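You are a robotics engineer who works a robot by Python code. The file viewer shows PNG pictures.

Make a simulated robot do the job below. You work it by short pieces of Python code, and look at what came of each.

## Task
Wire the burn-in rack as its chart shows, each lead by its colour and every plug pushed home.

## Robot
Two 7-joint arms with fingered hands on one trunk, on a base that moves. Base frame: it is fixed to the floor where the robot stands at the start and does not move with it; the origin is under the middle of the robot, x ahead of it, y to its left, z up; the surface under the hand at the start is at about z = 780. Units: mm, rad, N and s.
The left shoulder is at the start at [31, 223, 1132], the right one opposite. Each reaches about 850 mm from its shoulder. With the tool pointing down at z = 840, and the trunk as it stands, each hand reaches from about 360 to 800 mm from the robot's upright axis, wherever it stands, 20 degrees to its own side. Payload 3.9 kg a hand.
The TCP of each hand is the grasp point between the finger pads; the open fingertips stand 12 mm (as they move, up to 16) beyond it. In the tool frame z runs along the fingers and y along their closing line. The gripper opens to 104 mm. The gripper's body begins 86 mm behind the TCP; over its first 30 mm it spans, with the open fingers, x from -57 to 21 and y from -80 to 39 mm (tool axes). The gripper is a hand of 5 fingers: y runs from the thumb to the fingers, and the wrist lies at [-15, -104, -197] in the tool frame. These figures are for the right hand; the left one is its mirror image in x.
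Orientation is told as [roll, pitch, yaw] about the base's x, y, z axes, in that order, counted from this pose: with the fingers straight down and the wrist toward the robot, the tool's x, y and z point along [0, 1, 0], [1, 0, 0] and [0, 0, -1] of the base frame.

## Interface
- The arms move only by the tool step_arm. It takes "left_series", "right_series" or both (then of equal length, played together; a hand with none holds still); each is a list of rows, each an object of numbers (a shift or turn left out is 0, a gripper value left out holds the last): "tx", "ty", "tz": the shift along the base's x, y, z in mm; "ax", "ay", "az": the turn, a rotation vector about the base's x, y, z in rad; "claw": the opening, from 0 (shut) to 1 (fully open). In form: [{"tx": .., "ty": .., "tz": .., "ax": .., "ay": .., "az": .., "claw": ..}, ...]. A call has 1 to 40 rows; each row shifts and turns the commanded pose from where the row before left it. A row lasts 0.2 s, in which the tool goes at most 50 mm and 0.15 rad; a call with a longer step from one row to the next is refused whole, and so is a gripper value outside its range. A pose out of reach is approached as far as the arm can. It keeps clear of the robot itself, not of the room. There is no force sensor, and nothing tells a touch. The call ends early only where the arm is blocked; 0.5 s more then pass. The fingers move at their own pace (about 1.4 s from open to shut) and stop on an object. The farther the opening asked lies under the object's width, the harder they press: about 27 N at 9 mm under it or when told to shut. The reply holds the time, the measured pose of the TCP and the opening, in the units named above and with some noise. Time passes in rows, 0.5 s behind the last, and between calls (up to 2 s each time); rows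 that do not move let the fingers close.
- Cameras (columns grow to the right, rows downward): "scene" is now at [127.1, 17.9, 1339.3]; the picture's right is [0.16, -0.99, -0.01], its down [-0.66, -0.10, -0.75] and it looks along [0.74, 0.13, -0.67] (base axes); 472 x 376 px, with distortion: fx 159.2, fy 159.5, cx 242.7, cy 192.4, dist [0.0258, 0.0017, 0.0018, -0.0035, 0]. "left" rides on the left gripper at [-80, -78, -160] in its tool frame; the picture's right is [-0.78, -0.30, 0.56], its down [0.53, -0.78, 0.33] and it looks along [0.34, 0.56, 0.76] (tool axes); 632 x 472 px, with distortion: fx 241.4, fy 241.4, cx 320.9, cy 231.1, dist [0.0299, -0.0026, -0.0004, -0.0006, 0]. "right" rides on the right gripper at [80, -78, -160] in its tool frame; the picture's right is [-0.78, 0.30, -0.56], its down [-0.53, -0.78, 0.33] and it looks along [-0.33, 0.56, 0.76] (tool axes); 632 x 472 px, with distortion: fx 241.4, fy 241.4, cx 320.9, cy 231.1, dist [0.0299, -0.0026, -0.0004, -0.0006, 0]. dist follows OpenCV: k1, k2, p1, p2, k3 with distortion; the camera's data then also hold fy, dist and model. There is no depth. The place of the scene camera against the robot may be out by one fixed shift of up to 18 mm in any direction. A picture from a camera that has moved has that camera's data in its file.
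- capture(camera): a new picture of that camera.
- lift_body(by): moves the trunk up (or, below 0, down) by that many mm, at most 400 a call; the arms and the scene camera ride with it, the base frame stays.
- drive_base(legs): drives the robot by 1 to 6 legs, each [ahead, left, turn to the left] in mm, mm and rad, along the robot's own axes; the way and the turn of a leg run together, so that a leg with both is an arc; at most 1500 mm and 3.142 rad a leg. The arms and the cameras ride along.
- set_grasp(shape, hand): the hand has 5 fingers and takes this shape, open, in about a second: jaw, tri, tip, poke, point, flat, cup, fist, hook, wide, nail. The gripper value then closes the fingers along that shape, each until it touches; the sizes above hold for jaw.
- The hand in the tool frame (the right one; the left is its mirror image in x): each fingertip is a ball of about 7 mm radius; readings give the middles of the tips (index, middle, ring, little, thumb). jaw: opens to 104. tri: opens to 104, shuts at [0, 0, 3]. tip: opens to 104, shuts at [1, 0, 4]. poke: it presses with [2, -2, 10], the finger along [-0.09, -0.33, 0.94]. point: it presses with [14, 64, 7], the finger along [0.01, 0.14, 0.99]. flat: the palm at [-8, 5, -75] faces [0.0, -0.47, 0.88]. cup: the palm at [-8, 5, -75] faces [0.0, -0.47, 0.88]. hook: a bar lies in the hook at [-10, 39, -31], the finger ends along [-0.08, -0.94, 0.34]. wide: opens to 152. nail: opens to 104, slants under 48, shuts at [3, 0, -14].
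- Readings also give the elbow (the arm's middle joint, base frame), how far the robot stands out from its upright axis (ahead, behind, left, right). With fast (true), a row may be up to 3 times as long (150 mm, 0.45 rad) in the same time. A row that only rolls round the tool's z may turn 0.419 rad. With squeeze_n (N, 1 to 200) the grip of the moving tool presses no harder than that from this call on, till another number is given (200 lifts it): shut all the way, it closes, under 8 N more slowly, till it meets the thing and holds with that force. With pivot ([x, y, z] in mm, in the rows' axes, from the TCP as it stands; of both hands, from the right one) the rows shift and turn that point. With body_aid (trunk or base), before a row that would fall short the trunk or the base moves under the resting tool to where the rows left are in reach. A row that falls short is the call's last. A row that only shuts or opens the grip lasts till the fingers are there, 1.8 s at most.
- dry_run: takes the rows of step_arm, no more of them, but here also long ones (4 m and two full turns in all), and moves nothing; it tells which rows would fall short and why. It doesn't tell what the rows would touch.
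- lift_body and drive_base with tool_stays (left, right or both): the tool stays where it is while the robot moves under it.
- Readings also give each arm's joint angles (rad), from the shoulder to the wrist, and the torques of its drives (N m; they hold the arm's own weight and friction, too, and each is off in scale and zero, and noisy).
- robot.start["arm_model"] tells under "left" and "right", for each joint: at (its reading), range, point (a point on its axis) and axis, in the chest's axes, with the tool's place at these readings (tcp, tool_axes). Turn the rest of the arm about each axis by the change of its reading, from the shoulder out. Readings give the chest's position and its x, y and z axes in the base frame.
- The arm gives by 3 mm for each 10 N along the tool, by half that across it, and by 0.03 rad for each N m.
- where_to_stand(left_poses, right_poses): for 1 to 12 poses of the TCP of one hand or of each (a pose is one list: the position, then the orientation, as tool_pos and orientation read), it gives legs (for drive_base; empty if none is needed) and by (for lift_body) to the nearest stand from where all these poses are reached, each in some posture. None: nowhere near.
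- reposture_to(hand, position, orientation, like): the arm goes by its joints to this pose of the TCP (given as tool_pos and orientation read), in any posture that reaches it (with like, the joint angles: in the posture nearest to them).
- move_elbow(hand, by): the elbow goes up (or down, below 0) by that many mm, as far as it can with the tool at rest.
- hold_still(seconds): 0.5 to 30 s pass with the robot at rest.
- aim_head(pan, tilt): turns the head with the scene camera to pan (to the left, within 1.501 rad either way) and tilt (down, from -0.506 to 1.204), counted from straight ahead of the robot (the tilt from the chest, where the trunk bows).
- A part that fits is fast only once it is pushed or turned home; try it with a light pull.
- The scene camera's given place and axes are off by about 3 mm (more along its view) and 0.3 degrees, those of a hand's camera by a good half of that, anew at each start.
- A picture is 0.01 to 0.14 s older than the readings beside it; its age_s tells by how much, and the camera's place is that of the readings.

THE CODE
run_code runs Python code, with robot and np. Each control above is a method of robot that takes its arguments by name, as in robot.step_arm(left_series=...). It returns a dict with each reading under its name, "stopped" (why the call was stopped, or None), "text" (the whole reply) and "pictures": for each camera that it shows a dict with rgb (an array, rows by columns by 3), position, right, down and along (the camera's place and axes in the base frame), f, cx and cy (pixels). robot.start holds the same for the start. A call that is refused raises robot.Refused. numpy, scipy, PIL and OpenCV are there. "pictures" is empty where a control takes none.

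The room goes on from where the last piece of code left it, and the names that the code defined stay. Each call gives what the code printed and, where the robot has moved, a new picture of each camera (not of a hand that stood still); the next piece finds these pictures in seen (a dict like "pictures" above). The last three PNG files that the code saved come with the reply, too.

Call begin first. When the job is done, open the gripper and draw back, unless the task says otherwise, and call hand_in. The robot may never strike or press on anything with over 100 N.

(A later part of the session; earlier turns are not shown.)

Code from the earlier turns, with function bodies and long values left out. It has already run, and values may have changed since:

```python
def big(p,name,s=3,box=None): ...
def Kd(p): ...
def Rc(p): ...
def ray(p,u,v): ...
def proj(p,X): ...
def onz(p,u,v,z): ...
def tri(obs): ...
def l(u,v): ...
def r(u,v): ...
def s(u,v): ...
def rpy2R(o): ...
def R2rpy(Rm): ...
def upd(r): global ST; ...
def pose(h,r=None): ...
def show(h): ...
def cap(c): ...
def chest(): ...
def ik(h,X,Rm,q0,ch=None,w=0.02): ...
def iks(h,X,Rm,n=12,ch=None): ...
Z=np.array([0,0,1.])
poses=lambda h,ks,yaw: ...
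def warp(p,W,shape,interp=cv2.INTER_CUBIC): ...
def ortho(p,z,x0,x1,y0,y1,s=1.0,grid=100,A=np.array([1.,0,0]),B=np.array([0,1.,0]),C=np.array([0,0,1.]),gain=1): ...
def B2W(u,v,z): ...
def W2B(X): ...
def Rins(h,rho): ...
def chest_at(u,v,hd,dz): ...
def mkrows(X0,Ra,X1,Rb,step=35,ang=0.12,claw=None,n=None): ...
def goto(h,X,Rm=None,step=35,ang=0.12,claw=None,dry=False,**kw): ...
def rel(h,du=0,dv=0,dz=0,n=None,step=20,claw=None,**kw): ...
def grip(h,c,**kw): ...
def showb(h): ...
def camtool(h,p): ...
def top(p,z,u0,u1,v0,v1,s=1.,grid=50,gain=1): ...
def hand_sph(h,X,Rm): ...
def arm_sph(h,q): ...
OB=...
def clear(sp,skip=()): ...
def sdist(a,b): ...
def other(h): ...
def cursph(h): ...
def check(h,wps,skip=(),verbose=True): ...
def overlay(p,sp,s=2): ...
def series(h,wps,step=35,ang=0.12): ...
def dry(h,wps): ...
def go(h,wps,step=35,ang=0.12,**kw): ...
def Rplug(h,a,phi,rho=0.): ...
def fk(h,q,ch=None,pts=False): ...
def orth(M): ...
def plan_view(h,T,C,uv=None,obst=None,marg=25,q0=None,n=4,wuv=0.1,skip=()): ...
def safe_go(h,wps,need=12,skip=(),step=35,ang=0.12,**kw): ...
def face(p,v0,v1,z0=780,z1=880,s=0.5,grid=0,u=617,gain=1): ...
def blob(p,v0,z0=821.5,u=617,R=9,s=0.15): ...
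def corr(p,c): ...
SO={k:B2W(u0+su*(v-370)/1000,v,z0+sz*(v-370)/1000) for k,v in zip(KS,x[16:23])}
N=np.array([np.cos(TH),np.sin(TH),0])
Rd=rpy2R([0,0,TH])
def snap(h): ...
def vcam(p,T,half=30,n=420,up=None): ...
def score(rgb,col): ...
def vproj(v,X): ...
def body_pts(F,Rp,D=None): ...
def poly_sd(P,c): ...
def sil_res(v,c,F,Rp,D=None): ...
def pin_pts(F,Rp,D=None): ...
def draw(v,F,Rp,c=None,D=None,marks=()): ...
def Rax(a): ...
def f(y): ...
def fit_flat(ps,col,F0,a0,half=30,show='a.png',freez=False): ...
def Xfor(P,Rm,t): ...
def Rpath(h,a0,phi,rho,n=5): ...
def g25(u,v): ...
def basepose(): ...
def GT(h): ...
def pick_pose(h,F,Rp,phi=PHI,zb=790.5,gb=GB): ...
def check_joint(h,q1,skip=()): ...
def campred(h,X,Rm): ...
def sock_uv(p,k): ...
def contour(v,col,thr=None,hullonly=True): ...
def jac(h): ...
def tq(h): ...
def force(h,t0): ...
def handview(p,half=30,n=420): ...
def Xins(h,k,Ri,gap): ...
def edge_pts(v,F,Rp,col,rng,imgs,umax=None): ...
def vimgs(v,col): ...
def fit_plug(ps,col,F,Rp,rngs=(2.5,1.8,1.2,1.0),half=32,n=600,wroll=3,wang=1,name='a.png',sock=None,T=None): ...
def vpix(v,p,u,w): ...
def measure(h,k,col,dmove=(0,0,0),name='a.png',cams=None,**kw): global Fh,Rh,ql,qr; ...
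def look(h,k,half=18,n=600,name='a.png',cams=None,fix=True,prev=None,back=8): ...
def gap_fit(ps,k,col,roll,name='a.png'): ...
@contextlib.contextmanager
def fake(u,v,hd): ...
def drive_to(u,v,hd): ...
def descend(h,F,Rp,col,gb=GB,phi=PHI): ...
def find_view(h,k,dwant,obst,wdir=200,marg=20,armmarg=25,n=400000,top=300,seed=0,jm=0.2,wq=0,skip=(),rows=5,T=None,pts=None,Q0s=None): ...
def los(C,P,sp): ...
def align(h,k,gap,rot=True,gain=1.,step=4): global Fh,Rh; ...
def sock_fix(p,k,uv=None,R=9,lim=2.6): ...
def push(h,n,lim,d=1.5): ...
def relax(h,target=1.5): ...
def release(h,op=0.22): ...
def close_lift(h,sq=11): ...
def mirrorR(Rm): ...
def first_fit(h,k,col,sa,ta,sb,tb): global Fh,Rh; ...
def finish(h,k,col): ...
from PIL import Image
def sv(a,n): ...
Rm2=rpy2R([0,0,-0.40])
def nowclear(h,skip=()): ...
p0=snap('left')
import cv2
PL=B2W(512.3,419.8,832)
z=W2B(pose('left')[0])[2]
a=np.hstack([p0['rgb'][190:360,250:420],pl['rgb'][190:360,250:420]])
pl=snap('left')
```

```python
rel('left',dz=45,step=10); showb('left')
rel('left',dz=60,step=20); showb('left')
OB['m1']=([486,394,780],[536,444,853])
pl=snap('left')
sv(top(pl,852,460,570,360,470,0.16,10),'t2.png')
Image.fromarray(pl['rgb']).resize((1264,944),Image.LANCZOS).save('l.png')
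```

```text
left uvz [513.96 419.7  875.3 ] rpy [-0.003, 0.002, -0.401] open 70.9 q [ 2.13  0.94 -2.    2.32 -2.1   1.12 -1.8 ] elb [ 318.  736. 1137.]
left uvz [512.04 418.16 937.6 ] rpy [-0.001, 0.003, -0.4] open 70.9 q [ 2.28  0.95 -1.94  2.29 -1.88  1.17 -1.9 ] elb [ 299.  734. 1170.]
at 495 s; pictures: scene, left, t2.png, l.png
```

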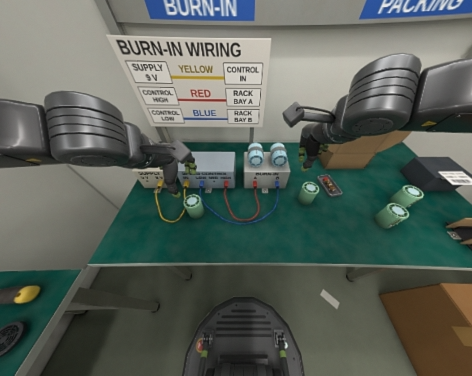

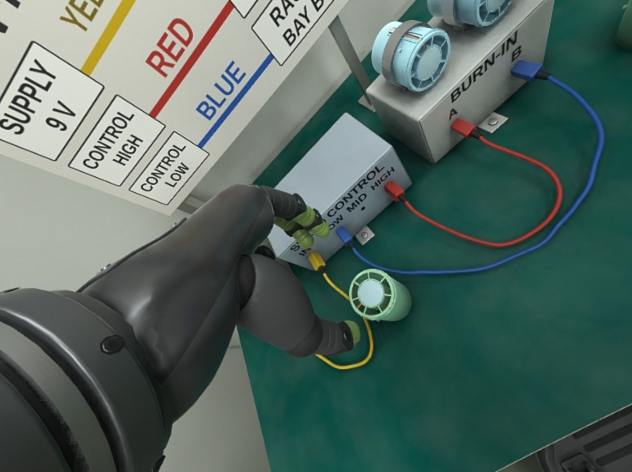

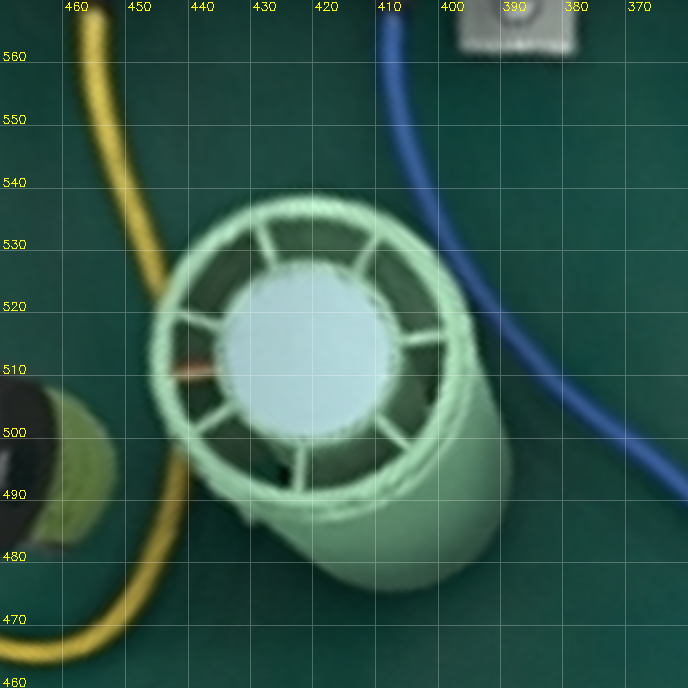

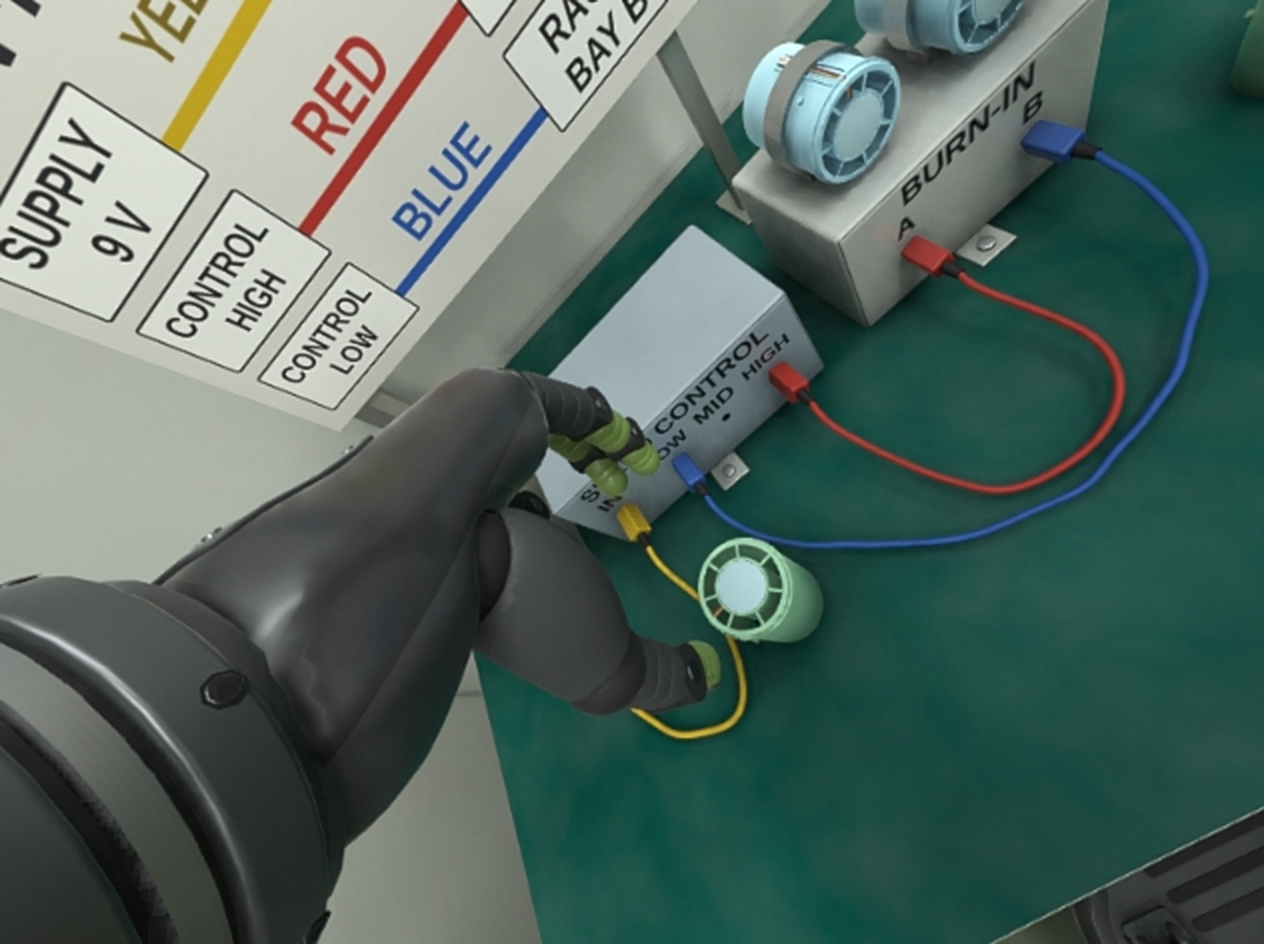

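```python
grip('left',0.2)
ok=safe_go('left',[(B2W(560,500,950),Rd),(B2W(640,590,940),Rd)],step=30)
pa=snap('left')
ok=safe_go('left',[(B2W(640,450,940),Rd)],step=30)
pb=snap('left')
ok=safe_go('right',[(B2W(600,90,975),Rd)],step=30)
pc=snap('right')
showb('left'); showb('right')
def crop(p,k,half=30,n=450):
    T=SO[k]-10*N
    v=vcam(p,T,half,n,up=N); im=v['rgb'].astype(float); lo,hi=np.percentile(im,[0.5,99.5])
    im=(np.clip((im-lo)/(hi-lo),0,1)**0.85*255).astype(np.uint8).copy()
    cv2.putText(im,k,(8,28),cv2.FONT_HERSHEY_SIMPLEX,0.9,(255,255,255),2); return im
print(list(SO))
ks=list(SO)
sv(np.vstack([np.hstack([crop(pa,'9V'),crop(pa,'IN'),crop(pb,'LOW')]),np.hstack([crop(pb,'HIGH'),crop(pc,'A'),crop(pc,'B')])]),'c.png')
```

```text
left path clear {'supply': 56} jm 0.28 err 0.0 q [ 1.86  1.12 -1.53  1.74 -1.87  1.2  -2.46]
left path clear {'supply': 54, 'control': 55} jm 0.63 err 0.0 q [ 1.96  0.83 -1.65  1.83 -1.94  1.29 -2.08]
right path clear {'fans': 43} jm 0.57 err 0.0 q [ 2.05  0.81 -1.65  1.94 -1.89  1.37 -1.97]
left uvz [638.75 449.63 940.7 ] rpy [0.003, -0.004, -0.215] open 19.6 q [ 2.18  0.8  -1.93  1.84 -1.86  1.14 -2.02] elb [ 345.  704. 1164.]
right uvz [599.51  88.6  976.  ] rpy [-0.003, 0.005, -0.209] open 18.1 q [ 2.31  0.78 -1.94  1.94 -1.77  1.21 -1.94] elb [ 334. -181. 1192.]
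['9V', 'IN', 'LOW', 'MID', 'HIGH', 'A', 'B']
at 502 s; pictures: scene, right, left, c.png
```

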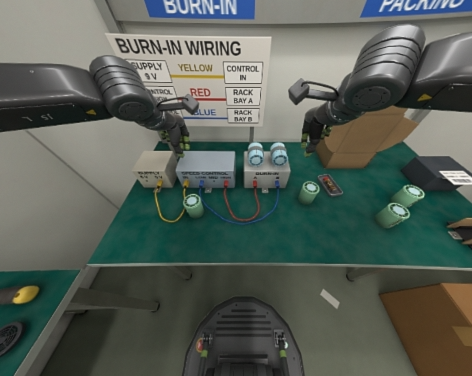

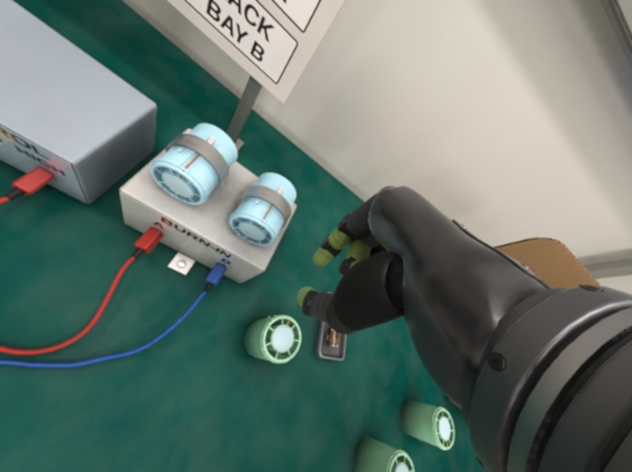

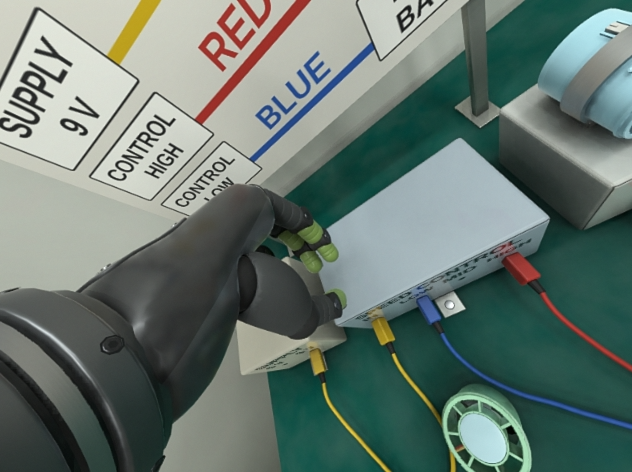

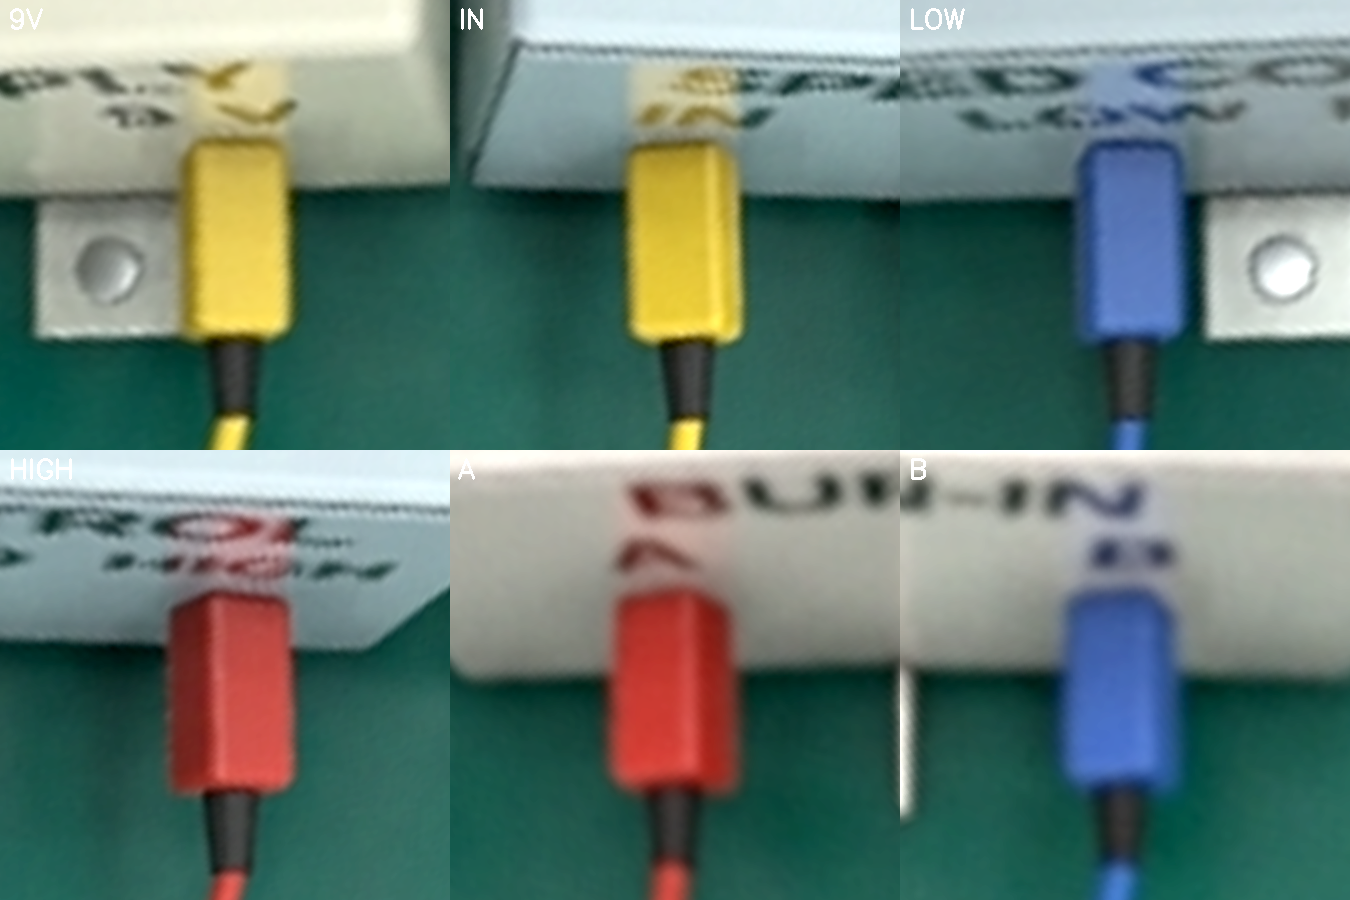

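```python
for ps_,k,col,ro in (([pa,pb],'9V','yellow',.35),([pa,pb],'IN','yellow',-.35),([pa,pb],'LOW','blue',.35),([pb],'HIGH','red',.35),([pc],'A','red',-.35),([pc],'B','blue',-.35)):
    try: gap_fit(ps_,k,col,ro,name=None)
    except Exception as e:
        try: gap_fit(ps_,k,col[0],ro,name=None)
        except Exception as e2: print(k,'err',e,e2)
ok=safe_go('left',[(B2W(600,480,980),Rd),(B2W(520,560,1000),Rd)],step=30)
ok=safe_go('right',[(B2W(520,0,1000),Rd)],step=30)
upd(robot.step_arm(left_series=[{'claw':1.0}],right_series=[{'claw':1.0}]))
showb('left'); showb('right'); nowclear('left'); nowclear('right')
ps=cap('scene'); big(ps,'s.png',3)
big(robot.start['pictures']['scene'],'s0.png',3)
```

```text
9V gap -0.62 roll 11.2 grow -0.11
IN gap -0.61 roll -8.0 grow -0.21
LOW gap -0.52 roll 4.8 grow -0.14
HIGH gap -0.14 roll 16.9 grow 0.07
A gap -0.58 roll -25.2 grow -0.03
B gap -0.9 roll -27.5 grow -0.28
left path clear {} jm 0.36 err 0.0 q [ 1.99  1.3  -1.38  2.16 -1.75  1.48 -2.28]
right path clear {} jm 0.32 err 0.0 q [ 2.07  1.18 -1.48  2.19 -1.77  1.49 -2.12]
left uvz [520.99 561.9  999.  ] rpy [0.0, 0.006, -0.214] open 95.9 q [ 2.39  1.29 -1.84  2.15 -1.7   1.36 -2.27] elb [ 213.  790. 1126.]
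right uvz [ 520.3    -2.68 1000.7 ] rpy [0.004, -0.001, -0.218] open 102.2 q [ 2.48  1.16 -1.94  2.19 -1.7   1.32 -2.1 ] elb [ 236. -258. 1155.]
{}
{'card': 105}
at 513 s; pictures: scene, right, left, s.png, s0.png
```

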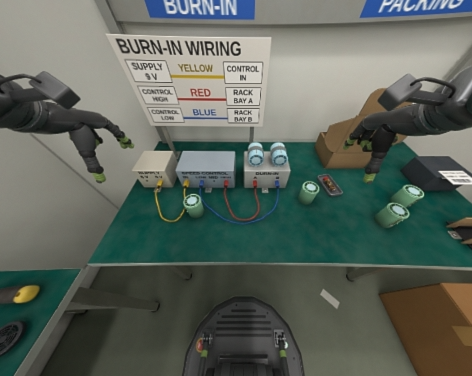

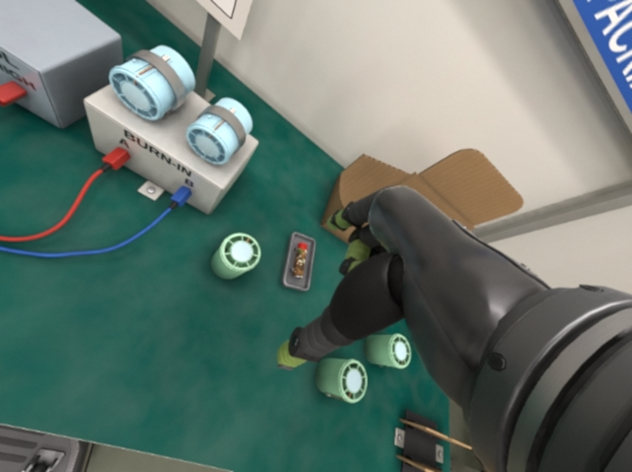

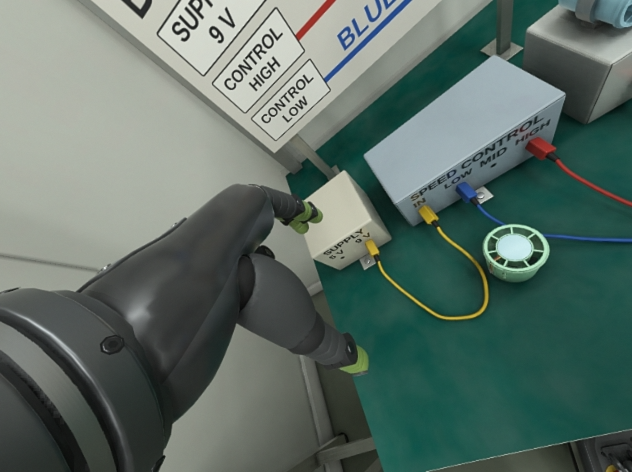

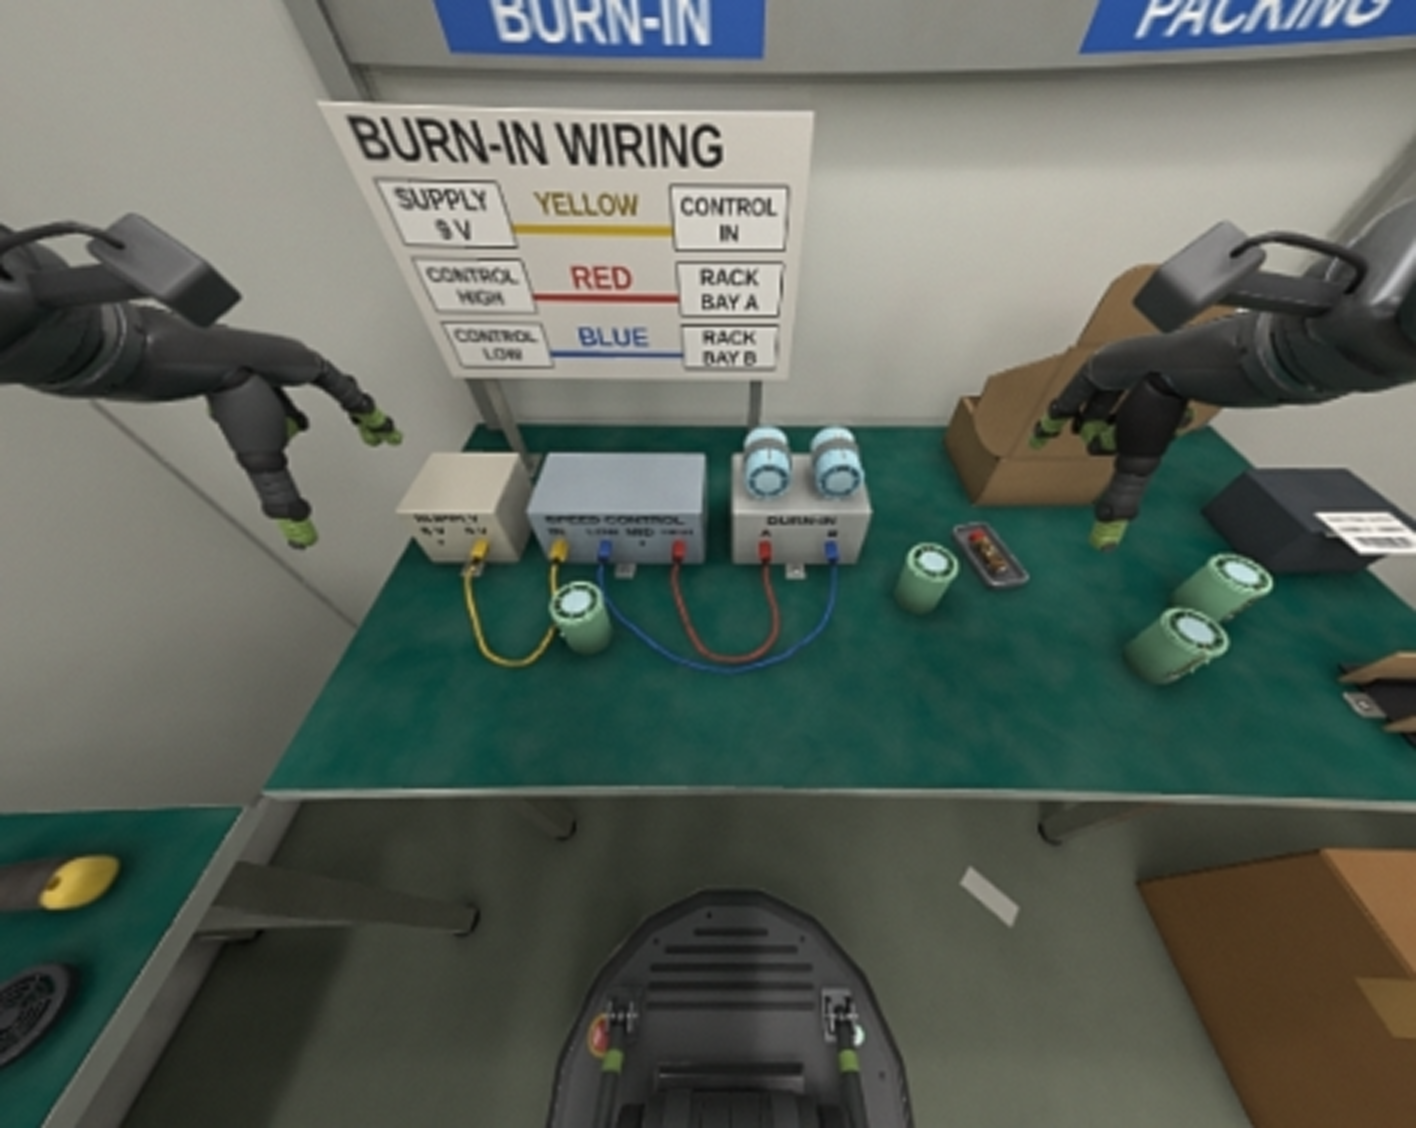

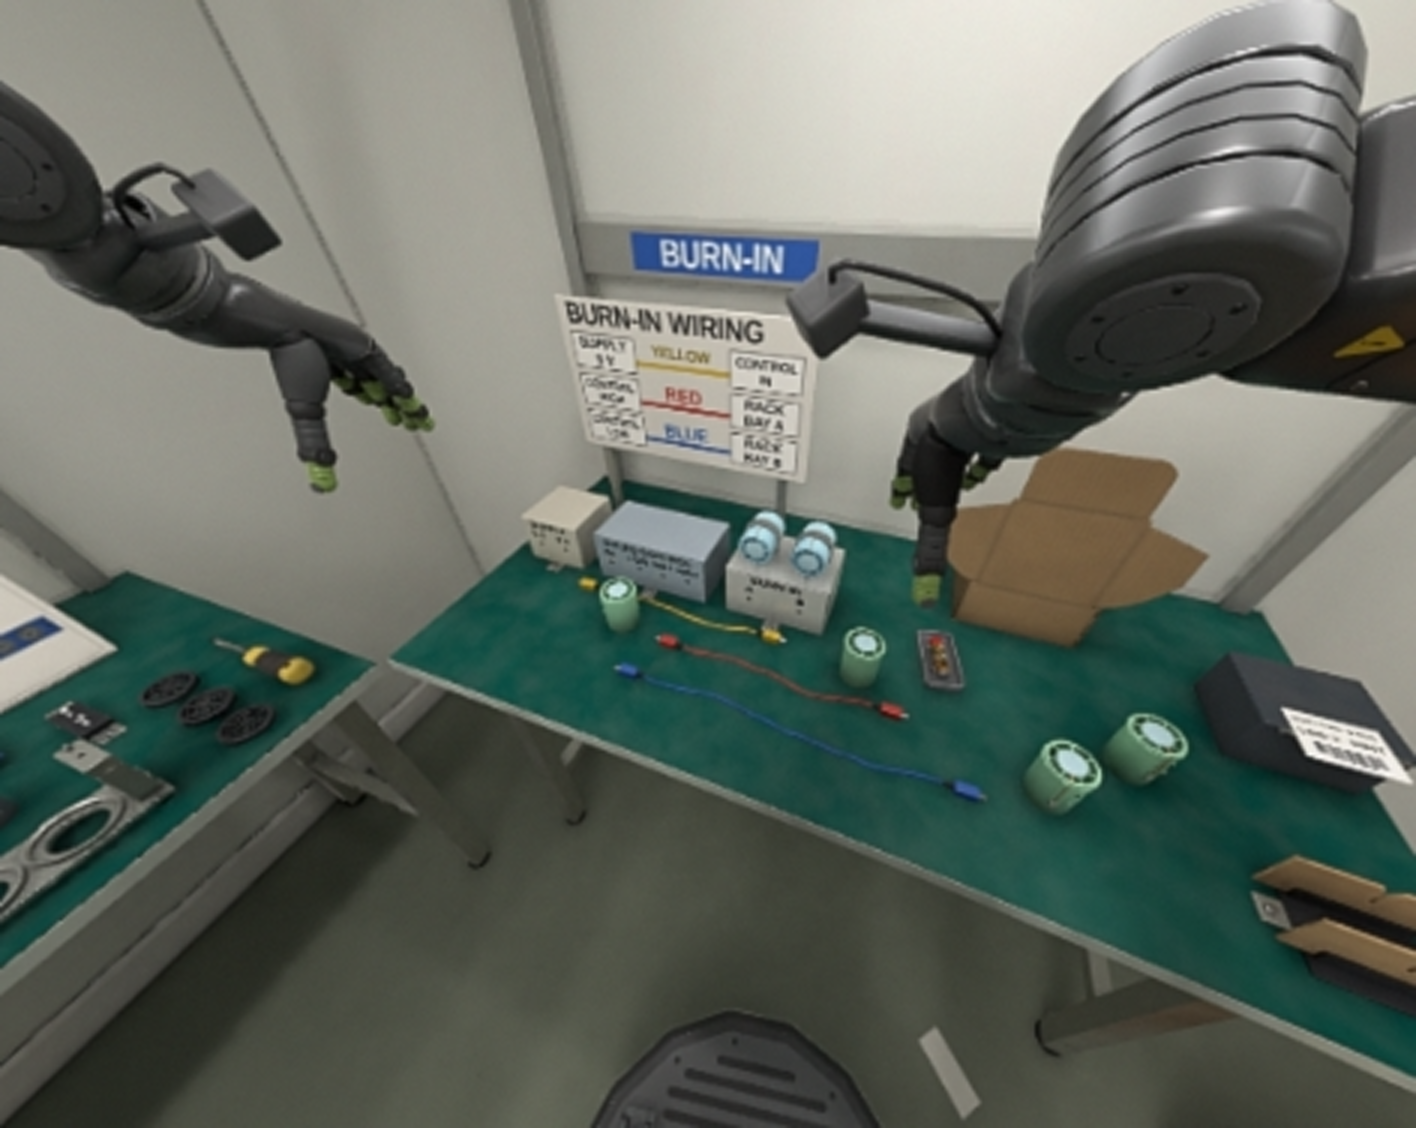

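```python
upd(robot.hold_still(seconds=2))
ps=cap('scene')
a=np.array(top(robot.start['pictures']['scene'],852,380,760,-380,680,0.8,50)); b=np.array(top(ps,852,380,760,-380,680,0.8,50))
sv(np.vstack([a,b]),'c.png')
```

```text
at 517 s; pictures: scene, c.png
```

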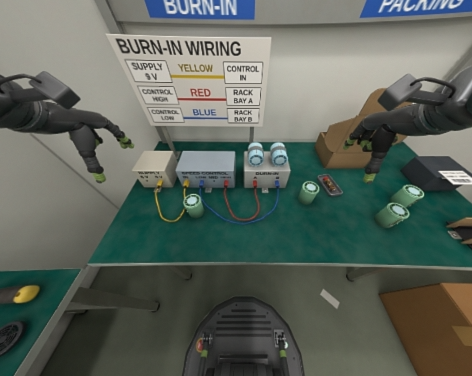

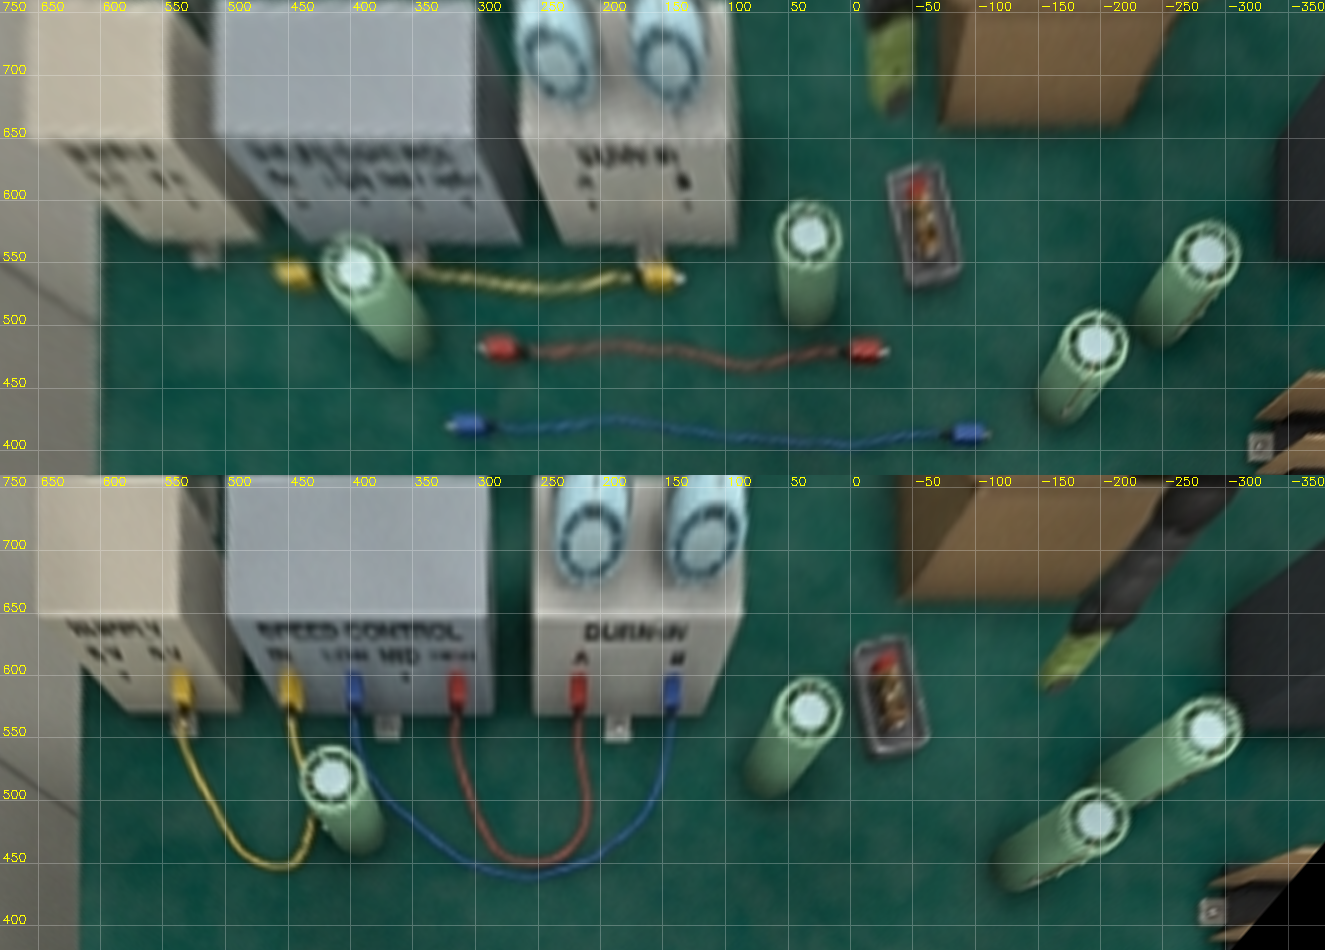

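Request:
hand_in()

```text
Handed in.
```

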